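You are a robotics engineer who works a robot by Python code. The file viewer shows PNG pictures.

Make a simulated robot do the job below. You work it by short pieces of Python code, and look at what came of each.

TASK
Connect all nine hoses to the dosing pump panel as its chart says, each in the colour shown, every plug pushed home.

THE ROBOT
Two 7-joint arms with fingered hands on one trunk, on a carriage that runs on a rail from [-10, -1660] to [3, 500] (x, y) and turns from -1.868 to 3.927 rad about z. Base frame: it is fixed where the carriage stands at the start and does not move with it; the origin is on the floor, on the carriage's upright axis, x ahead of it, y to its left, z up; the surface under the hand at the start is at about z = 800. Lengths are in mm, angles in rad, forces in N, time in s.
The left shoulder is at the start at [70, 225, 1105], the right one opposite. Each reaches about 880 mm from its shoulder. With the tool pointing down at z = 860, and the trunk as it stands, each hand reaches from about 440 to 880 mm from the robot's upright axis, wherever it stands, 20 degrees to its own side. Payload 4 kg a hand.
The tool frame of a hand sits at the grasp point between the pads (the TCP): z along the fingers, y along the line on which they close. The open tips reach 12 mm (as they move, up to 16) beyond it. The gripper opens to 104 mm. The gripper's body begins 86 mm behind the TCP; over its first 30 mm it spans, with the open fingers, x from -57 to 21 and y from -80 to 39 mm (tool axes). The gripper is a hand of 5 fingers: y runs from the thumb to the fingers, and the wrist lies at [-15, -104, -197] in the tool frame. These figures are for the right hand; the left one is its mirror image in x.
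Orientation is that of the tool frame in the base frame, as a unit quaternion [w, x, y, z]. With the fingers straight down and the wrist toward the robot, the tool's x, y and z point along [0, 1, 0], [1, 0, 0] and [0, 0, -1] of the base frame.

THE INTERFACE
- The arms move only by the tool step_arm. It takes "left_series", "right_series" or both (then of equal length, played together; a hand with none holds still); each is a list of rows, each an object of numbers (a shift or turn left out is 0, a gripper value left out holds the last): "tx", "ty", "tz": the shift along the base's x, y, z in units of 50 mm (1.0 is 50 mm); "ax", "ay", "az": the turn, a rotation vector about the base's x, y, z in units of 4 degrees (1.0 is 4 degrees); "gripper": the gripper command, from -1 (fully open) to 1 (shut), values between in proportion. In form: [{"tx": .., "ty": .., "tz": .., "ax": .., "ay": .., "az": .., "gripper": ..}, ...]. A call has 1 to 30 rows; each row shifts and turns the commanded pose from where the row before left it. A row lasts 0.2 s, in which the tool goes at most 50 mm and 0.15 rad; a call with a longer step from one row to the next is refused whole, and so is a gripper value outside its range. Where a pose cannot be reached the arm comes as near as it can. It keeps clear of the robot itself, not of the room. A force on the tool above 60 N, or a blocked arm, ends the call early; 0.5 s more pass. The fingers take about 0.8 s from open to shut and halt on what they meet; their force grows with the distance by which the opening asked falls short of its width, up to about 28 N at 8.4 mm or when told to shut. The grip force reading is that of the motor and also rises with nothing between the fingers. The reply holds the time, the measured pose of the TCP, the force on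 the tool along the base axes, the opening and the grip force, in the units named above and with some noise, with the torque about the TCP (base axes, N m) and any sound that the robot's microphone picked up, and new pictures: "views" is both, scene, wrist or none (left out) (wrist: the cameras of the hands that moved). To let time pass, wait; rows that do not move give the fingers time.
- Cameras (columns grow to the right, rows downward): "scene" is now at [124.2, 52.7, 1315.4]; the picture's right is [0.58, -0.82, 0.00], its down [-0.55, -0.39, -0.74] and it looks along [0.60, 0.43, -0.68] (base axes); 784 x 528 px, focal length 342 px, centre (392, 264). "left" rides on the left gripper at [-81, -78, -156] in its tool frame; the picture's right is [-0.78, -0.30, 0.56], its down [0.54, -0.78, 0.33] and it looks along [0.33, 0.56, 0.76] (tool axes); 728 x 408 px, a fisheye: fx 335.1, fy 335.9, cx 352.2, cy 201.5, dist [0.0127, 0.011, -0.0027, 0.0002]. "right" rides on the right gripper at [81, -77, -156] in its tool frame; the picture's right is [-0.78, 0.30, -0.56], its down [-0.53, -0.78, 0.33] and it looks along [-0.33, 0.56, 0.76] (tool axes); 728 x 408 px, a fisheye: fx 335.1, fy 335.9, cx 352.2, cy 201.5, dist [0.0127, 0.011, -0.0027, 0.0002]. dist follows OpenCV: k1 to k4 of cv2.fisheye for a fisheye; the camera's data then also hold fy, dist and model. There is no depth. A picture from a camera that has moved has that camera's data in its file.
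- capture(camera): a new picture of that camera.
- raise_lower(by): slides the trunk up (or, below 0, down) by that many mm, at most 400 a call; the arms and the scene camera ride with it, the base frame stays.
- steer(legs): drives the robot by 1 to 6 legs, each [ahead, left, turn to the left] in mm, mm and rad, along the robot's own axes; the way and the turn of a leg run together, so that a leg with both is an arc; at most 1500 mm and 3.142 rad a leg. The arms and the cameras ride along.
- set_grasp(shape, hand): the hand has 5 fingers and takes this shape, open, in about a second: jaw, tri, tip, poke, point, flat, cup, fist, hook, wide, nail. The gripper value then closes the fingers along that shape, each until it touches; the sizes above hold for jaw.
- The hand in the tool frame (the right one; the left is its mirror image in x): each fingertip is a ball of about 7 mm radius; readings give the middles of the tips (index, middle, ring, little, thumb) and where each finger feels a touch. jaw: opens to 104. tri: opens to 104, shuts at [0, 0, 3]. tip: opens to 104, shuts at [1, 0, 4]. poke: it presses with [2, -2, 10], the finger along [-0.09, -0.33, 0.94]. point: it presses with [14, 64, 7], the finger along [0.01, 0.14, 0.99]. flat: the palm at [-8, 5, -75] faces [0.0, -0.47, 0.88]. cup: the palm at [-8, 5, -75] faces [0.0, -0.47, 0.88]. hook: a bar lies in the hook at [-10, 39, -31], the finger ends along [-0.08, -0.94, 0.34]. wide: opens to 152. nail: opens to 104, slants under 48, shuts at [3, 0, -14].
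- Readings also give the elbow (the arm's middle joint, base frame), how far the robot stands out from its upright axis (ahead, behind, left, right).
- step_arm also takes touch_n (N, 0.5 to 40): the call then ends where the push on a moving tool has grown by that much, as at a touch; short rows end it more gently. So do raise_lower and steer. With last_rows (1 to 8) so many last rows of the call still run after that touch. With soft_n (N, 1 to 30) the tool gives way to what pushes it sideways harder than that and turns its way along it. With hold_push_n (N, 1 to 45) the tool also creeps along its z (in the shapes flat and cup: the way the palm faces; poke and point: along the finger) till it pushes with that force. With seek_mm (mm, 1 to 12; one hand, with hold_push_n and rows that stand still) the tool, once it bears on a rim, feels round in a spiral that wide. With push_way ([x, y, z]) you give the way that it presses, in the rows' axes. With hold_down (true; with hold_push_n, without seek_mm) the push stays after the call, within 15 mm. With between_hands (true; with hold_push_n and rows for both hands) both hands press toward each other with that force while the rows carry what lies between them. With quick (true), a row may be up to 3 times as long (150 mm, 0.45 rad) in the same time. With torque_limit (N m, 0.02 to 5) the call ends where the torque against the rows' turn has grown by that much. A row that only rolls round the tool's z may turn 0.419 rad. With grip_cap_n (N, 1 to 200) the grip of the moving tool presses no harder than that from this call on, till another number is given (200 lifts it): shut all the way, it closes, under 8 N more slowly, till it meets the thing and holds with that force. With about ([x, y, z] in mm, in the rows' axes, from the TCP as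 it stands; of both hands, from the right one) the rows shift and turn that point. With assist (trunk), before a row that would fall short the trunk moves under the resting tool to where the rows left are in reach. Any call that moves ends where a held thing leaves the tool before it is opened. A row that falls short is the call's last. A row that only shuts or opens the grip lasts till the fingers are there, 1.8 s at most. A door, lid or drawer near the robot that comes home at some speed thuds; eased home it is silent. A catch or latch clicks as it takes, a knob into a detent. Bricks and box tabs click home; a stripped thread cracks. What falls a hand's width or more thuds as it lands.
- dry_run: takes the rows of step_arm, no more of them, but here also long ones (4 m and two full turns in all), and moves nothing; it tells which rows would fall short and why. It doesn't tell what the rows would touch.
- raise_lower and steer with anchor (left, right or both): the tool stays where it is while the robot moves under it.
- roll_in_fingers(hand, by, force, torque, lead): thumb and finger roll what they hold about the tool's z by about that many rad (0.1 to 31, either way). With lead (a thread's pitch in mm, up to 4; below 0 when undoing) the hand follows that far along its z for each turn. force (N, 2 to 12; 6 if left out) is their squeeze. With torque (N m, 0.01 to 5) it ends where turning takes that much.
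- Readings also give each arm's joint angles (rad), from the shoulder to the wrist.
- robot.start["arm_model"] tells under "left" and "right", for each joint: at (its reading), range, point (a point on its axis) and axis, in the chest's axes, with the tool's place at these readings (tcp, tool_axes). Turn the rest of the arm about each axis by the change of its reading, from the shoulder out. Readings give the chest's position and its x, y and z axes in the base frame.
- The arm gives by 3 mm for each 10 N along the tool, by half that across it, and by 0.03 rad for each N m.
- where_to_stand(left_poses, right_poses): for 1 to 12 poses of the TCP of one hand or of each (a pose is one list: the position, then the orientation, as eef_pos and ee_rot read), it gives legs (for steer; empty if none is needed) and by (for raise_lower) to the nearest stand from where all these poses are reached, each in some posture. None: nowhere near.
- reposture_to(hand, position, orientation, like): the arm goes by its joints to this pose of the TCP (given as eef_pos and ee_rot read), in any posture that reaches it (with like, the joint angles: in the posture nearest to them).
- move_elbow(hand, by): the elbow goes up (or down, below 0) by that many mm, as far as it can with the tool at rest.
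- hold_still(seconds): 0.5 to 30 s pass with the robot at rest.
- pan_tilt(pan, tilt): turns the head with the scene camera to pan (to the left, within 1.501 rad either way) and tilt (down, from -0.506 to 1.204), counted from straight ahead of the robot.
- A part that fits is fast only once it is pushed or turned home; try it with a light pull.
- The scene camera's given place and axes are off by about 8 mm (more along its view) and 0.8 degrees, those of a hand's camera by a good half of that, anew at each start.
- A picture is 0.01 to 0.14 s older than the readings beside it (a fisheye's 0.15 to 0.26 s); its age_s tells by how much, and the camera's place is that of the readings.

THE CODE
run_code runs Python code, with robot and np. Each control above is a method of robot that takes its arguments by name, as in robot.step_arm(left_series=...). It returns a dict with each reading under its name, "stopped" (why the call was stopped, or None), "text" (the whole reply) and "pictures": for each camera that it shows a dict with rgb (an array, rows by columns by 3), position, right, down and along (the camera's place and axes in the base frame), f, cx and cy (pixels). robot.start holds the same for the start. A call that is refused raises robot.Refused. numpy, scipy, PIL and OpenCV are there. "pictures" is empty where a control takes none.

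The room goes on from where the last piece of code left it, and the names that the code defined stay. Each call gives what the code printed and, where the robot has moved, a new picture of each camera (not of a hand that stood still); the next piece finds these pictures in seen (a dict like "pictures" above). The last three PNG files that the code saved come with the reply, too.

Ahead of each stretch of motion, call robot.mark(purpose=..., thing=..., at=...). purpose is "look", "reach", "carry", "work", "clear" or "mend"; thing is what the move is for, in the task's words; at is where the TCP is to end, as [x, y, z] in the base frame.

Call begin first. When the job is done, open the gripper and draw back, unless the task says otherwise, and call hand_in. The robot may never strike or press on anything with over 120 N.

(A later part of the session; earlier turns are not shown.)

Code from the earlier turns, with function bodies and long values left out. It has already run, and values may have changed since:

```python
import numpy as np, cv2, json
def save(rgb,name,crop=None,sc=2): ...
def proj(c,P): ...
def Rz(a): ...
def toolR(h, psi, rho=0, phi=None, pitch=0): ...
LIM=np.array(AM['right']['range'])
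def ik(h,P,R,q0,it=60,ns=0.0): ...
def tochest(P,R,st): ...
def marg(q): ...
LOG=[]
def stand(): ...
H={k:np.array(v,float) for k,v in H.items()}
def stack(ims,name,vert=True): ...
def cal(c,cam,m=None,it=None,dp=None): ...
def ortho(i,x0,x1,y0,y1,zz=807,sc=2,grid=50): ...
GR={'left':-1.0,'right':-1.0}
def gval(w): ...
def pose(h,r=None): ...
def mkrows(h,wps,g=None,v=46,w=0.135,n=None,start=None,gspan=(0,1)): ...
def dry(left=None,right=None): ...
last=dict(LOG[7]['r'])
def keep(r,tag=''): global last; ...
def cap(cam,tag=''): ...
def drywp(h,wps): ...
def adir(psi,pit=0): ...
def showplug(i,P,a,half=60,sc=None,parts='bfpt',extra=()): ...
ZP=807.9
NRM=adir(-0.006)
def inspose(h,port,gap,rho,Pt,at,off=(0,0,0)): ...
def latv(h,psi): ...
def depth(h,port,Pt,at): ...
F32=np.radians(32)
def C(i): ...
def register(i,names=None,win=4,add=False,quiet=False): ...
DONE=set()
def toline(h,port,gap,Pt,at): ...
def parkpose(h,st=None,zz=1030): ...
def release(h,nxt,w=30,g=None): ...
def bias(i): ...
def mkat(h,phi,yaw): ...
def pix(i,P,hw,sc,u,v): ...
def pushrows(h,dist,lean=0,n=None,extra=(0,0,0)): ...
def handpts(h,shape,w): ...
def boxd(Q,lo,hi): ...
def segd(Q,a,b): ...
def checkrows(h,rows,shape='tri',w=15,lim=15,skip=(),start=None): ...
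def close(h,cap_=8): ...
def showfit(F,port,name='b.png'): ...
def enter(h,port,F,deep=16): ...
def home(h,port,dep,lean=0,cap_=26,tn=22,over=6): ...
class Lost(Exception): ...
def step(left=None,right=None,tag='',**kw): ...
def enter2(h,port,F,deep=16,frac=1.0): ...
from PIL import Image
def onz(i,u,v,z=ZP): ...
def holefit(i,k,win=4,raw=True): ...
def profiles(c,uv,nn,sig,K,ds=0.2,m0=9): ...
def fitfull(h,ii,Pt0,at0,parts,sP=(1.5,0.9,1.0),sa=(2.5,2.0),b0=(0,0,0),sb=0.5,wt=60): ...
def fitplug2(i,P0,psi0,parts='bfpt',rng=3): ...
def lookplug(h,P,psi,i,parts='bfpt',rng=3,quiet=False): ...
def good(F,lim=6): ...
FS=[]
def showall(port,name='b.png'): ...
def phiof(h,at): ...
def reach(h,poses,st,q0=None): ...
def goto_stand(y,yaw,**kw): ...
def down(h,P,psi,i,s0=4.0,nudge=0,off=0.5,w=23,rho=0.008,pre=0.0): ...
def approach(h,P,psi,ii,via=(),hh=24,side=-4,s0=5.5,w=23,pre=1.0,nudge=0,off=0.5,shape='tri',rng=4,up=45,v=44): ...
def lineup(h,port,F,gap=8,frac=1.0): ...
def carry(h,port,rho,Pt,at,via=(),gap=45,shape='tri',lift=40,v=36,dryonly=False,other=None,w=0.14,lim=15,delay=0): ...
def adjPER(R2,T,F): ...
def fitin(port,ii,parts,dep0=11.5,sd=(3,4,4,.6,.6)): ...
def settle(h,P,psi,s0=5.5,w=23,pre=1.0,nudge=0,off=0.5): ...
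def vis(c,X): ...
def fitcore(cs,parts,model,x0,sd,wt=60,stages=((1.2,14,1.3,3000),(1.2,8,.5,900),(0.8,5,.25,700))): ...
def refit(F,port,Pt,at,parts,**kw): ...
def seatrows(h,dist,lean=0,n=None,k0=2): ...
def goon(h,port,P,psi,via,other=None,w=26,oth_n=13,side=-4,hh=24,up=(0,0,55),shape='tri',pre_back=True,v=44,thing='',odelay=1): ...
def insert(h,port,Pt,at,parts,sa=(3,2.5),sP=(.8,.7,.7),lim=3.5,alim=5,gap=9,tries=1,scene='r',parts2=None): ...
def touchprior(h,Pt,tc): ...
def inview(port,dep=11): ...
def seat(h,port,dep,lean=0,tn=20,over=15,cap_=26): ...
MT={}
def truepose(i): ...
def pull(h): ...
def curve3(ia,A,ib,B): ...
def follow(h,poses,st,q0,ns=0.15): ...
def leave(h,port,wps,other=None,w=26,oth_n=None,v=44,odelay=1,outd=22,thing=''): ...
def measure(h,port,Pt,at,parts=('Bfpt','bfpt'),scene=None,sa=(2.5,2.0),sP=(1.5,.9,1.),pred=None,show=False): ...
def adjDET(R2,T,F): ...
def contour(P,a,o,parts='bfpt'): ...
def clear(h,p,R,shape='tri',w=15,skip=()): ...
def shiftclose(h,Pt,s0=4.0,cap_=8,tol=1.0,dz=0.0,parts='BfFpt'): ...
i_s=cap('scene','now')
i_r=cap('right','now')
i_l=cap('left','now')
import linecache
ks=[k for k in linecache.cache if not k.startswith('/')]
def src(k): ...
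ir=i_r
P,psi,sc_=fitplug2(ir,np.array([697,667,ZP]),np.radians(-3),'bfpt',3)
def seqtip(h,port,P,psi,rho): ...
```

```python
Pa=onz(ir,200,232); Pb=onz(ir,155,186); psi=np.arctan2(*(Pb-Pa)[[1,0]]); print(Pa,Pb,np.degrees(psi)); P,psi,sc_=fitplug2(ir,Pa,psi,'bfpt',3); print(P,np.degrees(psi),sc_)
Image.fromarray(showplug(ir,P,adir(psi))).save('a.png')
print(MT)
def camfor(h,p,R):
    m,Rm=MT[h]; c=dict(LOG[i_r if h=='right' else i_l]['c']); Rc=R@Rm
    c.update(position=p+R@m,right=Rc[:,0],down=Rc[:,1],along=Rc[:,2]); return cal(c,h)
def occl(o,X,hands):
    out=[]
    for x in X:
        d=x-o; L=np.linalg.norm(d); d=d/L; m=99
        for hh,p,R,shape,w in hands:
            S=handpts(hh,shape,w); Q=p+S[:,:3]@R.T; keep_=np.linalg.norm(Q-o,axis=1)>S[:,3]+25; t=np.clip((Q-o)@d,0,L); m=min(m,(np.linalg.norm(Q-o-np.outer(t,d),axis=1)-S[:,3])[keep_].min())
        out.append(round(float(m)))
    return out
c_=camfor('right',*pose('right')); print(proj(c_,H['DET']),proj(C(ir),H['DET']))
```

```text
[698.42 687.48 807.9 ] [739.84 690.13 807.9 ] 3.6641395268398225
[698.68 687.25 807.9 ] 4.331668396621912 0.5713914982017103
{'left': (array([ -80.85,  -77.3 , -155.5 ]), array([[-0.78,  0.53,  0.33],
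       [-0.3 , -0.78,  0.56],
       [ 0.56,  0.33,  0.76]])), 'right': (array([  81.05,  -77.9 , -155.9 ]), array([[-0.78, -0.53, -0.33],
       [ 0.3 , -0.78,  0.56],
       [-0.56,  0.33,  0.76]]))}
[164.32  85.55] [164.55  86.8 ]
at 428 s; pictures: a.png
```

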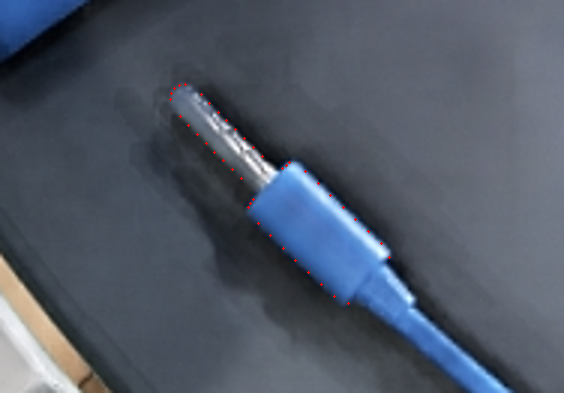

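```python
Pb_,psb=P.copy(),psi
h='left'; PHI=np.radians(30); PtT=np.array([-3.3,-.7,5.6])
print({k:v for k,v in clear(h,P+[-4,0,4],toolR(h,psi),'tip',23).items() if v[0]<50})
for st in ((400,-0.35,1226),(380,-0.3,1226),(440,-0.35,1226)):
    print(st,follow('left',seqtip('left','DET',P,psi,0.3),st,[0.3,0.2,0.2,1.5,-0.6,-1.45,1.87]))
for rho in (0.15,0.3,0.45):
    T,Ri=inspose(h,'DET',10,rho,PtT,mkat(h,30,0)); Th,Rh=inspose(h,'DET',-30,rho,PtT,mkat(h,36,0))
    print(rho,T,{k:v for k,v in clear(h,Th,Rh,'tip',15).items() if v[0]<25})
    X=[H['DET']-NRM*d for d in (0,10,20,30,40,53,66)]
    print('  own',occl(camfor(h,T,Ri)['position'],X,[(h,T,Ri,'tip',15)]))
    for Ts,hd in (((480,400,1000),1.0),((520,380,960),1.0),((560,400,930),1.0),((470,300,1000),1.0),((540,470,900),0.9)):
        Rs=toolR('right',hd,0,phi=F32); c_=camfor('right',np.array(Ts,float),Rs)
        print('   ',Ts,c_['position'].round(),proj(c_,H['DET']).round(),round(np.linalg.norm(c_['position']-H['DET'])),occl(c_['position'],X,[(h,T,Ri,'tip',15),('right',np.array(Ts,float),Rs,'tri',26)]))
print(F32)
for k,e in enumerate(LOG):
    if e['tag']=='m' and e['r'].get('left_shape')=='tip': print(k,e['cam'],e['r']['time'],e['r']['left_eef_pos'],e['r']['right_eef_pos'],np.round(e['c']['position']))
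```

```text
{'tray': (20.0, 2)}
(400, -0.35, 1226) (array([0.43, 0.48, 0.5 ]), [array([ 0.33,  0.1 ,  0.32,  1.48, -0.71, -1.42,  1.8 ]), array([ 0.4 ,  0.14,  0.39,  1.58, -0.38, -1.53,  1.66]), array([ 0.46,  0.18,  0.35,  1.43, -0.37, -1.39,  1.79])], array([321., 595., 936.]))
(380, -0.3, 1226) (array([0.44, 0.49, 0.52]), [array([ 0.36,  0.11,  0.28,  1.44, -0.69, -1.4 ,  1.8 ]), array([ 0.43,  0.16,  0.35,  1.53, -0.35, -1.51,  1.66]), array([ 0.49,  0.2 ,  0.3 ,  1.38, -0.34, -1.37,  1.79])], array([319., 593., 941.]))
(440, -0.35, 1226) (array([0.38, 0.45, 0.47]), [array([ 0.35,  0.07,  0.23,  1.47, -0.75, -1.47,  1.87]), array([ 0.41,  0.11,  0.31,  1.58, -0.41, -1.56,  1.74]), array([ 0.47,  0.15,  0.26,  1.43, -0.41, -1.42,  1.87])], array([321., 623., 936.]))
0.15 [713.46 661.6  853.01] {'panel': (10.0, 0)}
  own [44, 39, 30, 22, 14, 6, 5]
    (480, 400, 1000) [ 404.  428. 1175.] [121. 156.] 544 [-19, -19, -18, -17, -15, -13, -9]
    (520, 380, 960) [ 444.  408. 1135.] [ 91. 161.] 503 [1, 0, 0, 0, -5, -3, 3]
    (560, 400, 930) [ 484.  428. 1105.] [ 86. 166.] 450 [4, 3, 3, 3, -4, -4, 4]
    (470, 300, 1000) [ 394.  328. 1175.] [ 70. 165.] 600 [16, 14, 10, 4, -3, -3, 7]
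    (540, 470, 900) [ 468.  505. 1075.] [108. 139.] 410 [-14, -12, -11, -9, -7, -4, -1]
0.3 [713.47 662.04 852.8 ] {'panel': (10.0, 0)}
  own [44, 39, 30, 22, 14, 6, 5]
    (480, 400, 1000) [ 404.  428. 1175.] [121. 156.] 544 [9, 9, 6, 1, -6, -1, 8]
    (520, 380, 960) [ 444.  408. 1135.] [ 91. 161.] 503 [21, 17, 10, 4, -2, -1, 7]
    (560, 400, 930) [ 484.  428. 1105.] [ 86. 166.] 450 [23, 18, 12, 5, -1, -1, 7]
    (470, 300, 1000) [ 394.  328. 1175.] [ 70. 165.] 600 [26, 19, 13, 6, 1, -1, 7]
    (540, 470, 900) [ 468.  505. 1075.] [108. 139.] 410 [6, 4, 2, -4, -7, 1, 8]
0.45 [713.47 662.45 852.53] {'panel': (10.0, 0)}
  own [44, 39, 30, 22, 14, 6, 5]
    (480, 400, 1000) [ 404.  428. 1175.] [121. 156.] 544 [21, 15, 9, 3, -1, 0, 8]
    (520, 380, 960) [ 444.  408. 1135.] [ 91. 161.] 503 [25, 19, 13, 7, 1, -2, 7]
    (560, 400, 930) [ 484.  428. 1105.] [ 86. 166.] 450 [27, 20, 14, 8, 1, -2, 7]
    (470, 300, 1000) [ 394.  328. 1175.] [ 70. 165.] 600 [28, 22, 15, 8, 0, -2, 7]
    (540, 470, 900) [ 468.  505. 1075.] [108. 139.] 410 [15, 10, 4, 0, -2, 0, 8]
0.5585053606381855
104 left 194.1 [693.1, 33.6, 854.4] [435.3, -103.2, 1027.5] [ 698.   40. 1047.]
105 right 194.1 [693.1, 33.6, 854.4] [435.3, -103.2, 1027.5] [ 359.  -77. 1203.]
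106 left 195.8 [693.0, 33.6, 854.6] [435.2, -103.4, 1027.4] [ 698.   40. 1047.]
107 right 195.8 [693.0, 33.6, 854.6] [435.2, -103.4, 1027.4] [ 359.  -77. 1203.]
112 left 208.2 [703.1, 33.4, 854.7] [434.4, -101.4, 1027.0] [ 715.   88. 1038.]
113 right 208.2 [703.1, 33.4, 854.7] [434.4, -101.4, 1027.0] [ 359.  -77. 1203.]
120 left 222.0 [704.9, 33.5, 849.8] [434.5, -101.4, 1026.9] [ 694.   63. 1038.]
121 right 222.0 [704.9, 33.5, 849.8] [434.5, -101.4, 1026.9] [ 359.  -77. 1203.]
122 left 223.9 [713.4, 32.1, 854.3] [434.5, -101.2, 1027.3] [ 691.   61. 1041.]
123 right 223.9 [713.4, 32.1, 854.3] [434.5, -101.2, 1027.3] [ 359.  -77. 1203.]
at 428 s; pictures: none, as the robot has not moved
```

```python
def rel(T,R,st_to,st_from=None):
    # pose that, held now, becomes (T,R) after driving to st_to
    s0=st_from or stand(); Q=Rz(s0[1]-st_to[1]); return Q@(np.array(T,float)-[0,st_to[0],0])+[0,s0[0],0],Q@R
st2=(400,-0.33)
side=(np.array([535,385,955.]),toolR('right',1.0,0,phi=F32))
Lpre=(np.array([590,680,935.]),toolR('left',np.radians(-12),0.1))
sq=[Lpre]+seqtip('left','DET',P,psi,0.4)
drywp('left',[rel(*x,st2) for x in sq])
pr,Rr_=pose('right'); wpr=[(pr+[-25,0,60],Rr_,40),rel(*side,st2)]; print(wpr[1][0],rel(*Lpre,st2)[0])
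rr=mkrows('right',wpr); lr=mkrows('left',[rel(*Lpre,st2)]); print(len(rr),len(lr))
n=max(len(rr),len(lr)); rr=mkrows('right',wpr,n=n); lr=mkrows('left',[rel(*Lpre,st2)],n=n)
print(dry(left=lr,right=rr)['text'])
checkrows('right',rr,'tri',26,lim=40)
```

```text
['every row is in reach']
[202.9  991.76 955.  ] [ -53.69 1147.36  935.  ]
18 16
every row is in reach
left fingertips at the last pose, as now bent (base frame): [[-66.0, 1166.0, 934.0], [-73.0, 1154.0, 926.0], [-77.0, 1104.0, 972.0], [-83.0, 1093.0, 972.0], [-34.0, 1136.0, 935.0]]
right fingertips at the last pose, as now bent (base frame): [[214.0, 1011.0, 957.0], [223.0, 1000.0, 948.0], [229.0, 947.0, 988.0], [235.0, 936.0, 988.0], [186.0, 980.0, 953.0]]
  rows 18 ['every row is in reach'] near: {}
at 428 s; pictures: scene
```

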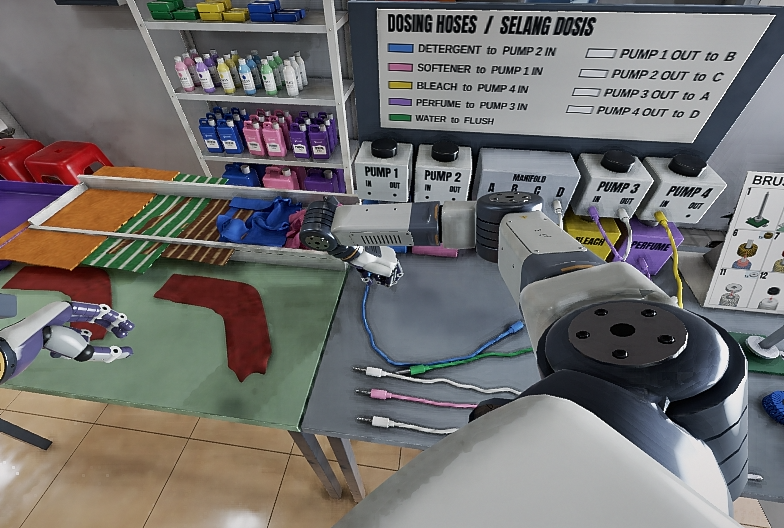

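```python
def anch(h,T,R,st0,st1,q0):
    q=np.array(q0,float); q,e,_=ik(h,*tochest(T,R,st0),q,ns=0.3); o=[]
    for t in np.linspace(0,1,9):
        st=np.array(st0)+(np.array(st1)-st0)*t; q,e,pts=ik(h,*tochest(T,R,st),q,it=30,ns=0.15); o.append(marg(q) if e<0.01 else -e)
    return np.round(o,2),q.round(2),(Rz(st[1])@pts[3]+[0,st[0],st[2]]).round()
s0=stand(); s1=(400,-0.33,1226)
print('L',anch('left',*pose('left'),s0,s1,last['left_joint angles']))
a_=pose('left')[1]@mkat('left',32,0); print(np.degrees(np.arctan2(a_[1],a_[0])),a_)
for T,hd in (((600,560,950),0.6),((600,540,950),0.8),((590,520,960),0.9),((610,500,960),0.9),((610,500,960),1.1)):
    print(T,hd,anch('right',np.array(T,float),toolR('right',hd,0,np.radians(25)),s0,s1,last['right_joint angles']))
```

```text
L (array([0.71, 0.62, 0.53, 0.47, 0.44, 0.42, 0.28, 0.21, 0.21]), array([ 0.3 ,  2.35, -1.93,  1.87,  1.31,  0.81,  1.4 ]), array([ 152.,  854., 1441.]))
-50.335866220338424 [ 0.64 -0.77 -0.01]
(600, 560, 950) 0.6 (array([ 0.01, -0.04, -0.02,  0.01,  0.06,  0.13,  0.18, -0.17, -0.68]), array([ 1.2 , -0.4 , -1.51,  0.84,  0.4 , -1.61,  2.25]), array([ 311.,  215., 1115.]))
(600, 540, 950) 0.8 (array([ 0.17,  0.09,  0.05,  0.06,  0.11,  0.18,  0.28,  0.07, -0.34]), array([ 1.15, -0.4 , -1.45,  0.97,  0.34, -1.49,  2.06]), array([ 307.,  217., 1104.]))
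(590, 520, 960) 0.9 (array([ 0.09,  0.19,  0.12,  0.11,  0.14,  0.21,  0.29,  0.19, -0.05]), array([ 1.13, -0.4 , -1.4 ,  1.14,  0.32, -1.49,  1.96]), array([ 305.,  217., 1098.]))
(610, 500, 960) 0.9 (array([0.12, 0.22, 0.21, 0.18, 0.2 , 0.26, 0.34, 0.23, 0.01]), array([ 1.14, -0.39, -1.37,  1.11,  0.32, -1.45,  1.91]), array([ 306.,  214., 1101.]))
(610, 500, 960) 1.1 (array([0.11, 0.2 , 0.32, 0.37, 0.38, 0.42, 0.49, 0.31, 0.09]), array([ 1.15, -0.31, -1.37,  1.17,  0.41, -1.32,  1.75]), array([ 309.,  187., 1100.]))
at 428 s; pictures: none, as the robot has not moved
```

```python
h='right'; pr,Rr_=pose('right'); Rs=toolR('right',1.1,0,np.radians(27)); Ts=np.array([600,490,965.])
rr=mkrows('right',[(pr+[-15,-10,50],Rr_,35),(Ts,Rs)])
if checkrows('right',rr,'tri',26,lim=40):
    robot.mark(purpose="clear",thing="blue hose",at=[float(x) for x in Ts]); step(right=rr)
    robot.mark(purpose="reach",thing="blue hose plug",at=[695.,687.,812.])
    r=goto_stand(442,0.2,anchor='both'); print(last['left_joint angles'],last['right_joint angles'],pose('left')[0],pose('right')[0])
```

```text
rows 10 ['every row is in reach'] near: {}
right t 430.9 p [601.1, 489.7, 965.3] F [-0.1, -0.3, 0.0] T [-0.03, -0.04, 0.01] w 25.0 gf 0.1 q [ 1.    1.83 -1.49  2.46  0.44 -1.24  2.53] elb [446.0, 153.5, 1265.2] stop: None
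    ["right joints allow a turn about the tool's z of: [0.873, -6.283]"]
stand [2.9, 443.3, 0.211] [3.8, 443.1, 1227.4] None
[0.749, 1.941, -1.203, 2.08, 1.428, -0.26, 1.018] [1.236, 0.579, -1.457, 1.913, 0.511, -1.501, 2.175] [ 329.   985.4 1000. ] [599.6 493.  964.7]
at 437 s; pictures: scene, right
```

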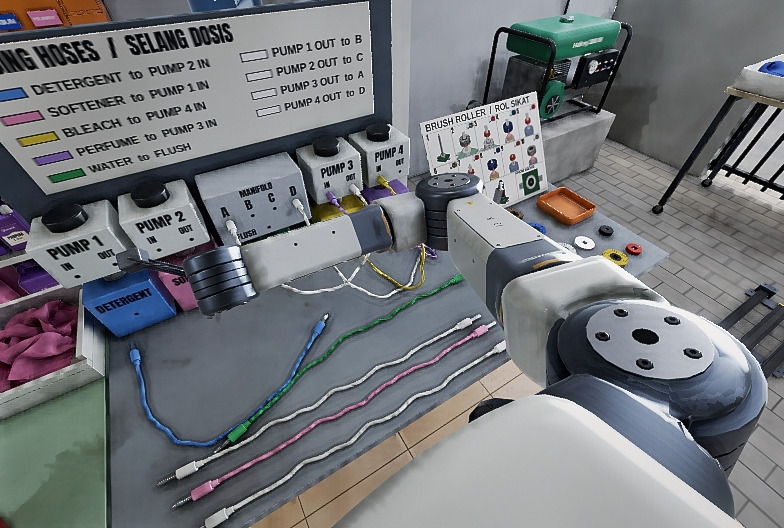

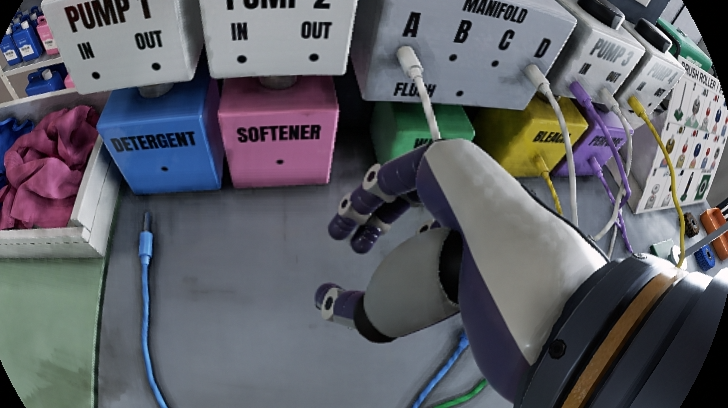

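```python
i_sc=len(LOG)-1
for st2 in ((400,-0.33),(400,-0.22),(440,-0.2)):
    sq=[(np.array([620,690,930.]),toolR('left',np.radians(-20),0.1))]+seqtip('left','DET',P,psi,0.4)
    print(st2); drywp('left',[rel(*x,st2) for x in sq])
    print('  R',anch('right',*pose('right'),stand(),(*st2,1226),last['right_joint angles']))
    print('  L',follow('left',[(Rz(st2[1]-stand()[1])@(pose('left')[0]-[0,stand()[0],0])+[0,st2[0],0],Rz(st2[1]-stand()[1])@pose('left')[1])]+sq,(*st2,1226),last['left_joint angles']))
```

```text
(400, -0.33)
['every row is in reach']
  R (array([0.41, 0.42, 0.44, 0.47, 0.5 , 0.42, 0.33, 0.24, 0.14]), array([ 1.14, -0.26, -1.38,  1.28,  0.4 , -1.33,  1.79]), array([ 308.,  169., 1095.]))
  L (array([0.34, 0.27, 0.27, 0.37, 0.45]), [array([ 0.83,  1.44, -1.19,  2.07,  0.58, -1.37,  2.58]), array([ 0.65,  1.06, -0.84,  1.76,  0.46, -1.74,  2.68]), array([ 0.42,  0.71, -0.51,  1.47, -0.  , -1.66,  2.43]), array([ 0.34,  0.48,  0.06,  1.56,  0.08, -1.58,  2.03]), array([ 0.43,  0.34,  0.18,  1.42, -0.12, -1.43,  1.95])], array([321., 651., 944.]))
(400, -0.22)
['every row is in reach']
  R (array([0.41, 0.42, 0.43, 0.45, 0.47, 0.5 , 0.43, 0.35, 0.27]), array([ 1.12, -0.13, -1.33,  1.39,  0.37, -1.4 ,  1.82]), array([ 329.,  160., 1084.]))
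  L (array([0.36, 0.22, 0.23, 0.41, 0.47]), [array([ 0.8 ,  1.24, -1.06,  2.  ,  0.53, -1.45,  2.45]), array([ 0.67,  0.83, -0.76,  1.67,  0.3 , -1.79,  2.51]), array([ 0.48,  0.47, -0.41,  1.37, -0.22, -1.62,  2.25]), array([ 0.46,  0.31,  0.04,  1.47, -0.07, -1.56,  1.92]), array([ 0.54,  0.26,  0.06,  1.32, -0.16, -1.4 ,  1.96])], array([318., 650., 954.]))
(440, -0.2)
['every row is in reach']
  R (array([0.41, 0.42, 0.43, 0.45, 0.47, 0.5 , 0.52, 0.46, 0.4 ]), array([ 1.09,  0.  , -1.29,  1.51,  0.37, -1.42,  1.79]), array([ 326.,  163., 1074.]))
  L (array([0.34, 0.14, 0.16, 0.4 , 0.46]), [array([ 0.81,  1.09, -1.03,  2.  ,  0.48, -1.58,  2.44]), array([ 0.68,  0.68, -0.73,  1.64,  0.19, -1.87,  2.47]), array([ 0.5 ,  0.31, -0.36,  1.33, -0.37, -1.63,  2.2 ]), array([ 0.5 ,  0.2 ,  0.  ,  1.46, -0.17, -1.57,  1.93]), array([ 0.57,  0.19, -0.02,  1.3 , -0.21, -1.42,  2.02])], array([320., 671., 956.]))
at 437 s; pictures: scene
```

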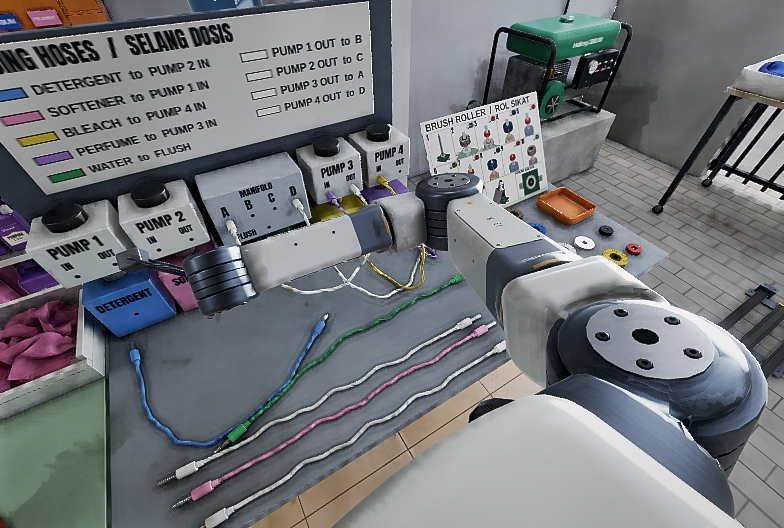

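```python
r=goto_stand(400,-0.3,anchor='right'); keep(robot.set_grasp(shape='tip',hand='left')); GR['left']=-1.0
keep(robot.pan_tilt(pan=0.62,tilt=0.72),'pt')
h='left'; PHI=np.radians(30); print(pose('left')[0],pose('right')[0],last['left_joint angles'])
Rg=toolR(h,psi); T=np.array([P[0],P[1],ZP+4+26])-adir(psi)*4-5*latv(h,psi)
lr=mkrows(h,[(T+[-22,-3,50],toolR(h,psi-0.1,0.05),45),(T,Rg)],g=gval(24),gspan=(0,0.6))
side=(np.array([545,385,960.]),toolR('right',1.0,0,phi=F32)); rr=mkrows('right',[side],n=7); rr+=[{}]*(len(lr)-len(rr))
ok=checkrows(h,lr,'tip',30,lim=25); t=dry(left=lr,right=rr)['text']; print(t[:100])
if ok and 'every row' in t:
    step(left=lr,right=rr); ip=cap(h,'pre'); P,psi=lookplug(h,P,psi,ip); Image.fromarray(showplug(ip,P,adir(psi))).save('a.png')
```

```text
stand [0.3, 399.1, -0.306] [2.0, 398.6, 1227.9] None
[ 555.   711.3 1000.5] [600.8 489.9 965.7] [0.749, 1.941, -1.203, 2.08, 1.426, -0.258, 1.019]
  rows 14 ['every row is in reach'] near: {'tray': (21.0, 2, 13)}
every row is in reach
left fingertips at the last pose, as now bent (base frame): [[691.0, 739.0, 83
left t 448.1 p [694.5, 681.7, 837.2] F [0.1, 0.1, -0.3] T [0.02, 0.02, -0.01] w 21.0 gf 0.0 q [ 0.99  0.95 -1.42  1.51  0.51 -1.59  2.85] elb [386.9, 789.8, 1112.7] stop: None
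    ["left joints allow a turn about the tool's z of: [2.443, -2.793]", "right joints allow a turn about the tool's z of: [1.571, -6.283]"]
right t 448.1 p [544.5, 384.9, 959.3] F [-0.7, -0.4, 0.5] T [0.0, 0.02, 0.0] w 25.0 gf 0.1 q [ 1.21  0.15 -1.54  1.79  0.42 -1.39  2.13] elb [297.2, 37.0, 1109.2] stop: None
    ["left joints allow a turn about the tool's z of: [2.443, -2.793]", "right joints allow a turn about the tool's z of: [1.571, -6.283]"]
  plug [698.77 688.02 807.9 ] psi 5.0 sc 0.49 in tool [ 9.36  5.27 27.95] bias [-1.18  0.68 -0.4 ]
at 448 s; pictures: scene, right, left, a.png
```

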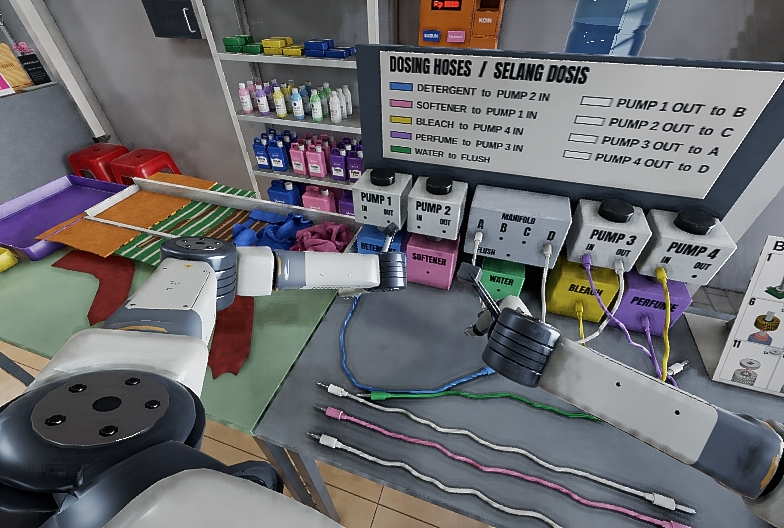

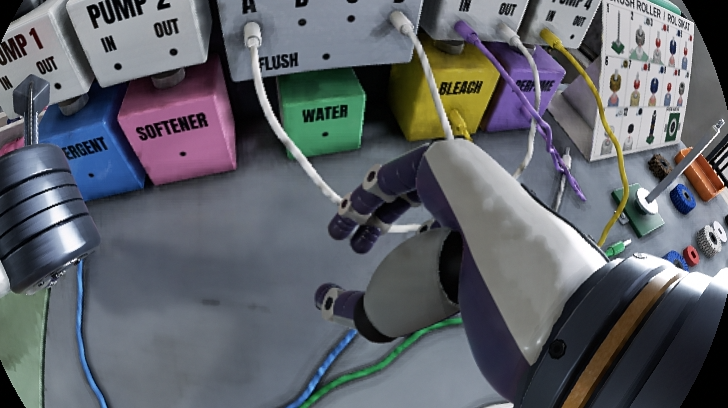

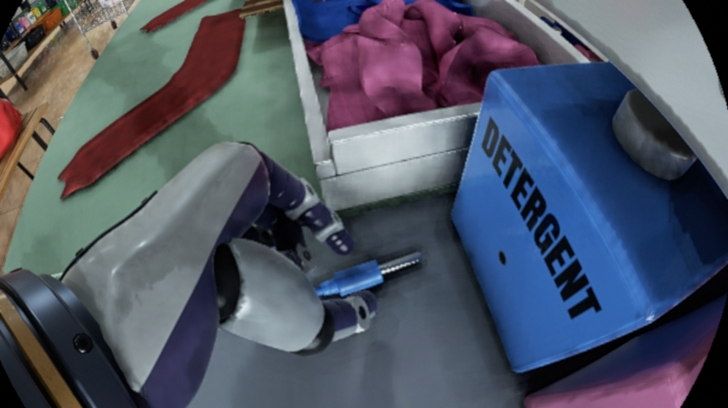

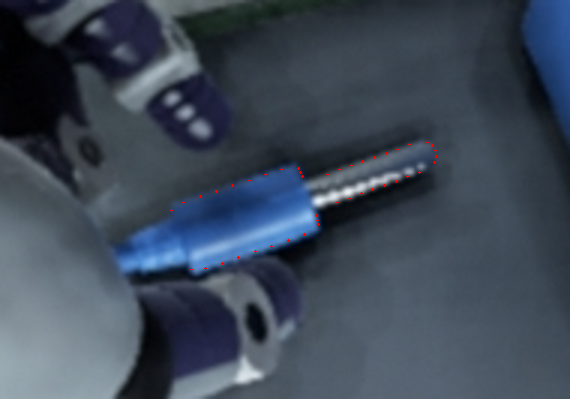

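```python
THING='blue hose plug to DETERGENT'; port='DET'
i0=down(h,P,psi,ip,s0=5.5,pre=0.0,off=0.3,w=23); P,psi=lookplug(h,P,psi,i0,parts='Bfpt',rng=1.5); p,R=truepose(i0); Pt=R.T@(P-p); print('s',Pt@mkat(h,30,0))
Image.fromarray(showplug(i0,P,adir(psi))).save('a.png')
at=mkat(h,27.5,-2)
carry(h,port,0.45,PtT,at,gap=10,shape='tip',lift=20,v=24,dryonly=True)
T,Ri=inspose(h,port,10,0.45,PtT,at); c_=camfor('right',*pose('right')); X=[H['DET']-NRM*d for d in (0,10,20,30,40,53,66)]
print(occl(c_['position'],X,[(h,T,Ri,'tip',15)]),occl(c_['position'],X,[(h,LOG[ip]['r']['left_eef_pos'],pose(h,LOG[ip]['r'])[1],'tip',15)]))
Th,Rh=inspose(h,port,-36,0.45,PtT,mkat(h,36,0)); drywp(h,[(T,Ri),(T+NRM*24,Ri),(Th,Rh)])
```

```text
left t 449.4 p [694.1, 686.9, 815.7] F [-0.4, 0.5, -0.1] T [0.02, 0.0, -0.02] w 20.4 gf 0.1 q [ 0.95  0.93 -1.42  1.46  0.5  -1.55  2.86] elb [388.6, 787.6, 1106.4] stop: None
    ["left joints allow a turn about the tool's z of: [2.443, -2.793]"]
left t 450.7 p [693.8, 687.3, 812.8] F [-0.3, 0.0, 0.4] T [0.03, 0.01, -0.02] w 20.5 gf 0.0 q [ 0.95  0.93 -1.42  1.45  0.49 -1.54  2.86] elb [385.5, 787.1, 1103.7] stop: stopped in row 4 (left hand): the force on the tool changed by as much as was asked; the commanded pose now lies on the row's line, as far along as the tool got
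    ["left joints allow a turn about the tool's z of: [2.443, -2.793]", "stopped in row 4 (left hand): the force on the tool changed by as much as was asked; the commanded pose now lies on the row's line, as far along as the tool got"]
  plug [698.56 687.79 807.9 ] psi 5.9 sc 0.47 in tool [-2.2  -0.43  7.01] bias [-0.67  0.48  0.06]
s 5.412607529333222
  at home: {'panel': (-0.0, 20)}
['every row is in reach']
  rows 7 ['every row is in reach'] near: {}
['every row is in reach']
[26, 19, 13, 7, 1, -2, 7] [-16, -19, -22, -24, -26, -29, -30]
['every row is in reach']
at 451 s; pictures: scene, left, a.png
```

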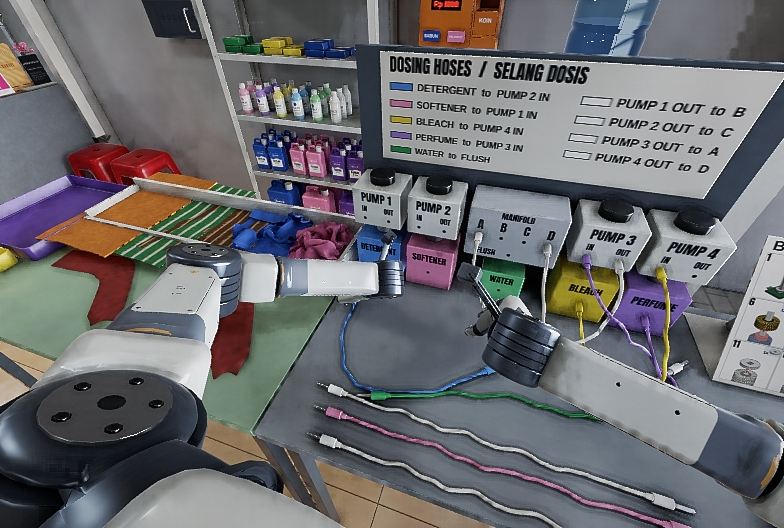

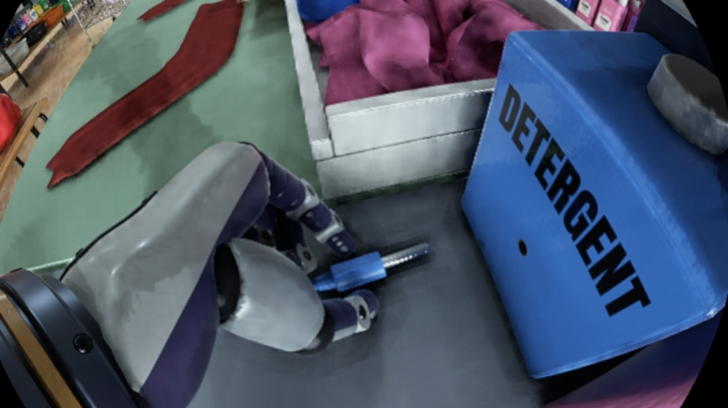

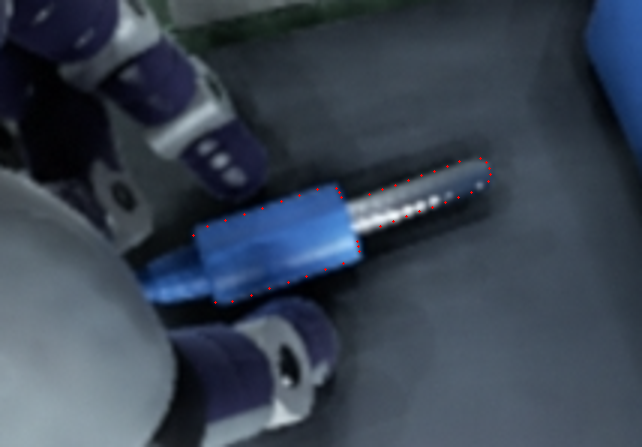

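```python
tc,Pt,at=shiftclose(h,Pt,s0=5.4,cap_=9,dz=1.3); print(tc,last['left_fingertips'])
dep=None; FS.clear()
try:
    assert tc and tc[0] and tc[4]
    at0=mkat(h,30,0); Pt=np.array([0,-0.6,5.5])+at0*(Pt@at0-5.5*at0[2]); at=mkat(h,27.5,-2)
    carry(h,port,0.45,Pt,at,gap=10,shape='tip',lift=20,v=24)
    F=measure(h,port,Pt,at,parts=('Bfpt','rqt'),sa=(3.5,3),sP=(1,.8,.9)); FS.append(F)
    if F['sc'][0]>0.25 and np.abs(F['d'][1:]).max()<7 and np.abs(F['ae']).max()<12:
        dep=enter2(h,port,F,frac=0.7)
finally: showall(port)
print(last['left_fingertips'],last.get('left_touch'))
```

```text
left t 451.8 p [693.8, 687.1, 812.3] F [-0.6, 0.2, 2.0] T [-0.01, -0.02, -0.02] w 7.7 gf 4.4 q [ 0.95  0.93 -1.42  1.45  0.49 -1.54  2.86] elb [385.5, 787.1, 1103.7] stop: None
    ['left_touch: [[0.3, 6.7, 4.9], -, -, -, [0.4, -9.9, 5.0]]', "left joints allow a turn about the tool's z of: [2.443, -2.793]"]
  held [-2.83 -1.98  7.1 ] [-0.87 -0.02  0.5 ] s 6.0 sc 0.50
[[0.3, 6.7, 4.9], None, None, None, [0.4, -9.9, 5.0]] [[-1.1, 10.8, 4.0], [8.6, -4.6, -48.7], [24.9, -6.7, -56.5], [35.3, -7.3, -63.2], [-0.8, -13.8, 3.0]]
left t 453.6 p [714.1, 662.1, 853.3] F [0.2, -0.5, 0.0] T [-0.01, 0.01, 0.02] w 9.2 gf 3.8 q [ 0.94  1.08 -1.22  1.5   0.85 -1.25  2.67] elb [365.3, 826.7, 1129.0] stop: None
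    ['left_touch: [[-0.4, 6.1, 5.5], -, -, -, [0.1, -7.4, 4.2]]', "left joints allow a turn about the tool's z of: [1.745, -1.047]"]
  reg 252 left ['1I', '1O', 'DET'] shift [-0.61  0.22 -0.92] rot [ 0.82  0.49 -0.09] rms 0.09
  fit [-2.63 -1.28  6.96 24.39 -4.    0.1  -0.01  0.05] sc [0.44 0.49]
  t 453.6 tip-hole [-10.22  -0.54   1.19] axis err deg [-0.47  3.45]
left t 456.8 p [737.0, 663.0, 854.6] F [-1.7, -0.3, -0.9] T [0.01, 0.01, -0.02] w 9.3 gf 7.0 q [ 1.01  1.02 -1.24  1.36  0.91 -1.26  2.58] elb [381.5, 808.8, 1129.5] stop: stopped in row 10 (left hand): the force on the tool changed by as much as was asked; the commanded pose now lies on the row's line, as far along as the tool got
    ['left_touch: [[-0.6, 6.0, 5.1], -, -, -, [-0.9, -8.2, 3.5]]', "left joints allow a turn about the tool's z of: [1.745, -1.222]", "stopped in row 10 (left hand): the force on the tool changed by as much as was asked; the commanded pose now lies on the row's line, as far along as the tool got"]
  depth 12.6
[[-1.1, 10.8, 4.0], [9.3, -1.9, -58.8], [24.7, -5.1, -64.8], [36.8, -5.1, -69.3], [-1.1, -14.4, 2.9]] [[-0.6, 6.0, 5.1], None, None, None, [-0.9, -8.2, 3.5]]
at 457 s; pictures: scene, left, b.png
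```

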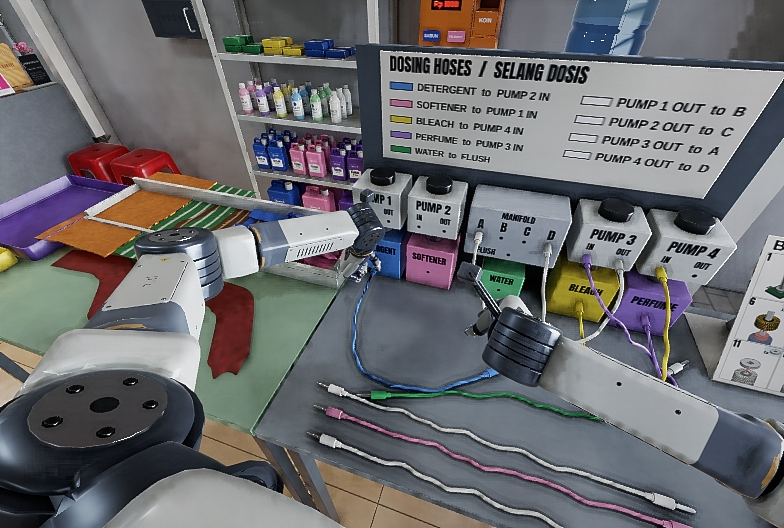

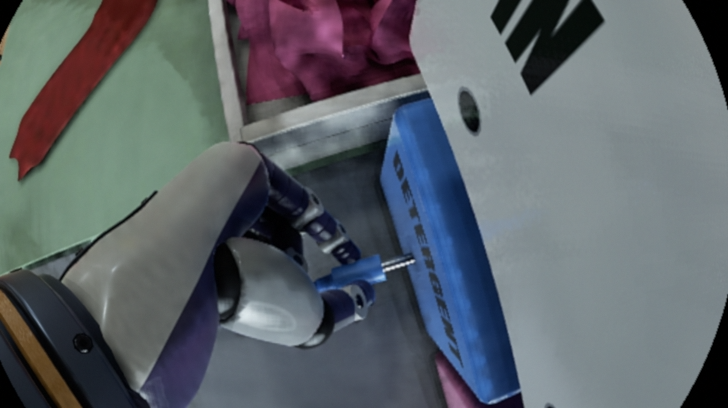

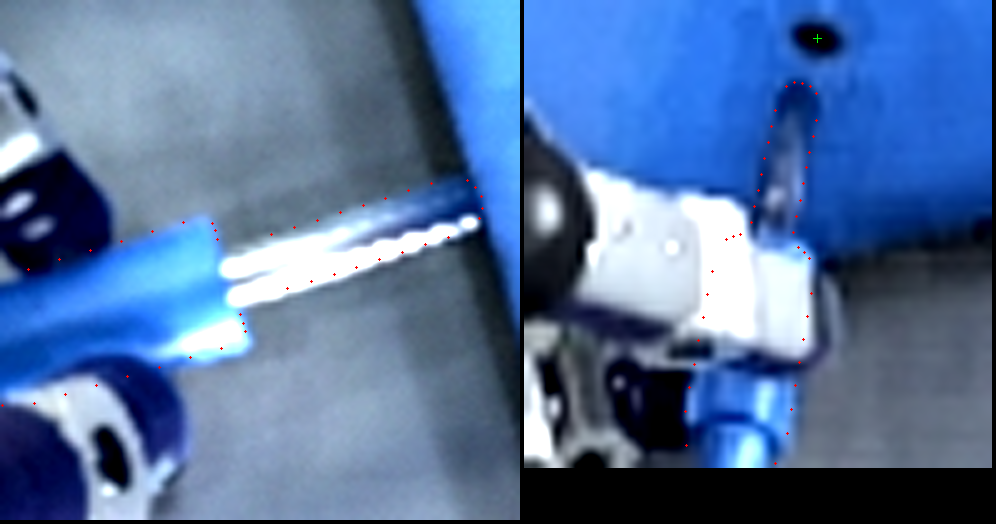

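```python
d=30-dep+15; r=step(**{h:seatrows(h,d,10,n=int(np.ceil(d/4.9)),k0=0)},touch_n=20,grip_cap_n=28); sn='snap' in r['text']; print(sn,r['left_fingertips'])
if sn: pf=pull(h)
inview(port,30)
```

```text
left t 458.5 p [761.0, 664.0, 857.7] F [-16.9, 2.4, 5.7] T [0.01, 0.17, 0.08] w 5.8 gf 28.0 q [ 0.98  0.98 -1.23  1.34  0.76 -1.2   2.74] elb [382.0, 799.8, 1118.6] stop: None
    ['left_touch: [[0.3, 6.1, 5.2], -, -, -, [5.8, -6.7, 3.1]]', "left joints allow a turn about the tool's z of: [1.92, -1.047]", 'heard: snap']
True [[-1.7, 8.4, 3.7], [8.0, -1.7, -59.0], [24.7, -5.1, -64.8], [36.8, -5.1, -69.3], [4.6, -11.8, 2.3]]
left t 459.9 p [758.0, 663.1, 856.5] F [5.2, 2.8, 2.6] T [0.04, 0.01, 0.06] w 5.5 gf 28.4 q [ 0.97  1.   -1.23  1.38  0.74 -1.2   2.77] elb [378.9, 806.2, 1118.7] stop: None
    ['left_mean force: [5.31, 3.1, 2.8]', 'left_touch: [[-1.1, 5.2, 4.9], -, -, -, [3.5, -6.1, 4.3]]', 'right_mean force: [0.0, 0.04, -0.14]', "left joints allow a turn about the tool's z of: [1.92, -0.873]"]
  pull force 5.3
at 460 s; pictures: scene, left, a.png
```

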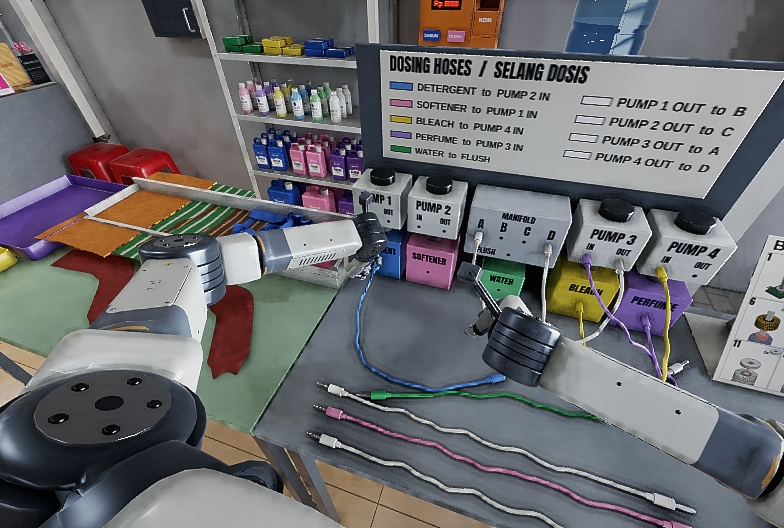

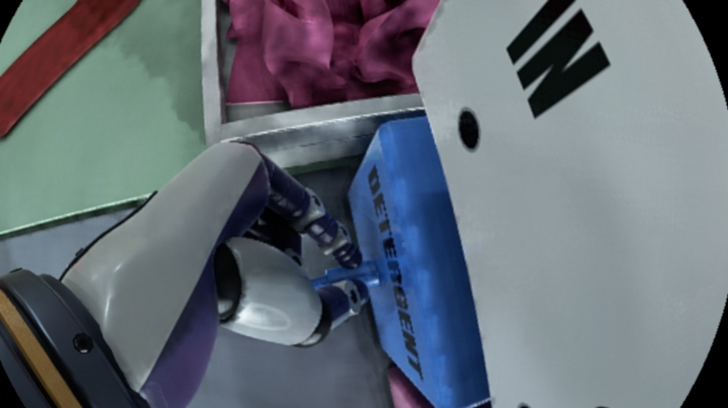

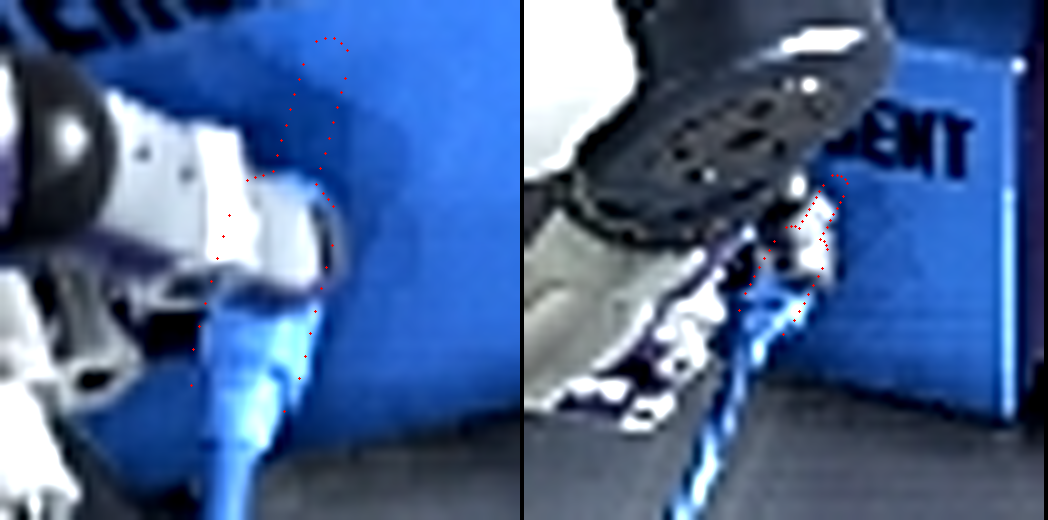

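```python
DONE.add('DET')
isc=cap('scene','far'); ir=cap('right','far'); register(isc,win=3); register(ir,win=4)
stack([ortho(isc,300,790,200,760,sc=1.6),ortho(ir,300,790,200,760,sc=1.6)],'a.png',False)
save(C(ir)['rgb'],'b.png',sc=1.5)
```

```text
reg 256 scene ['1O', '2I', '2O', 'B', 'C', 'F', '4O', 'SOF', 'WAT'] shift [ 0.05 -0.23 -0.17] rot [-0.11 -0.1   0.01] rms 0.06
  reg 257 right ['1I', '1O', '2I', '2O', 'B', 'C', 'F', '4O', 'SOF', 'WAT'] shift [-1.24 -0.14 -0.56] rot [-0.82 -0.02  0.39] rms 0.05
at 460 s; pictures: a.png, b.png
```

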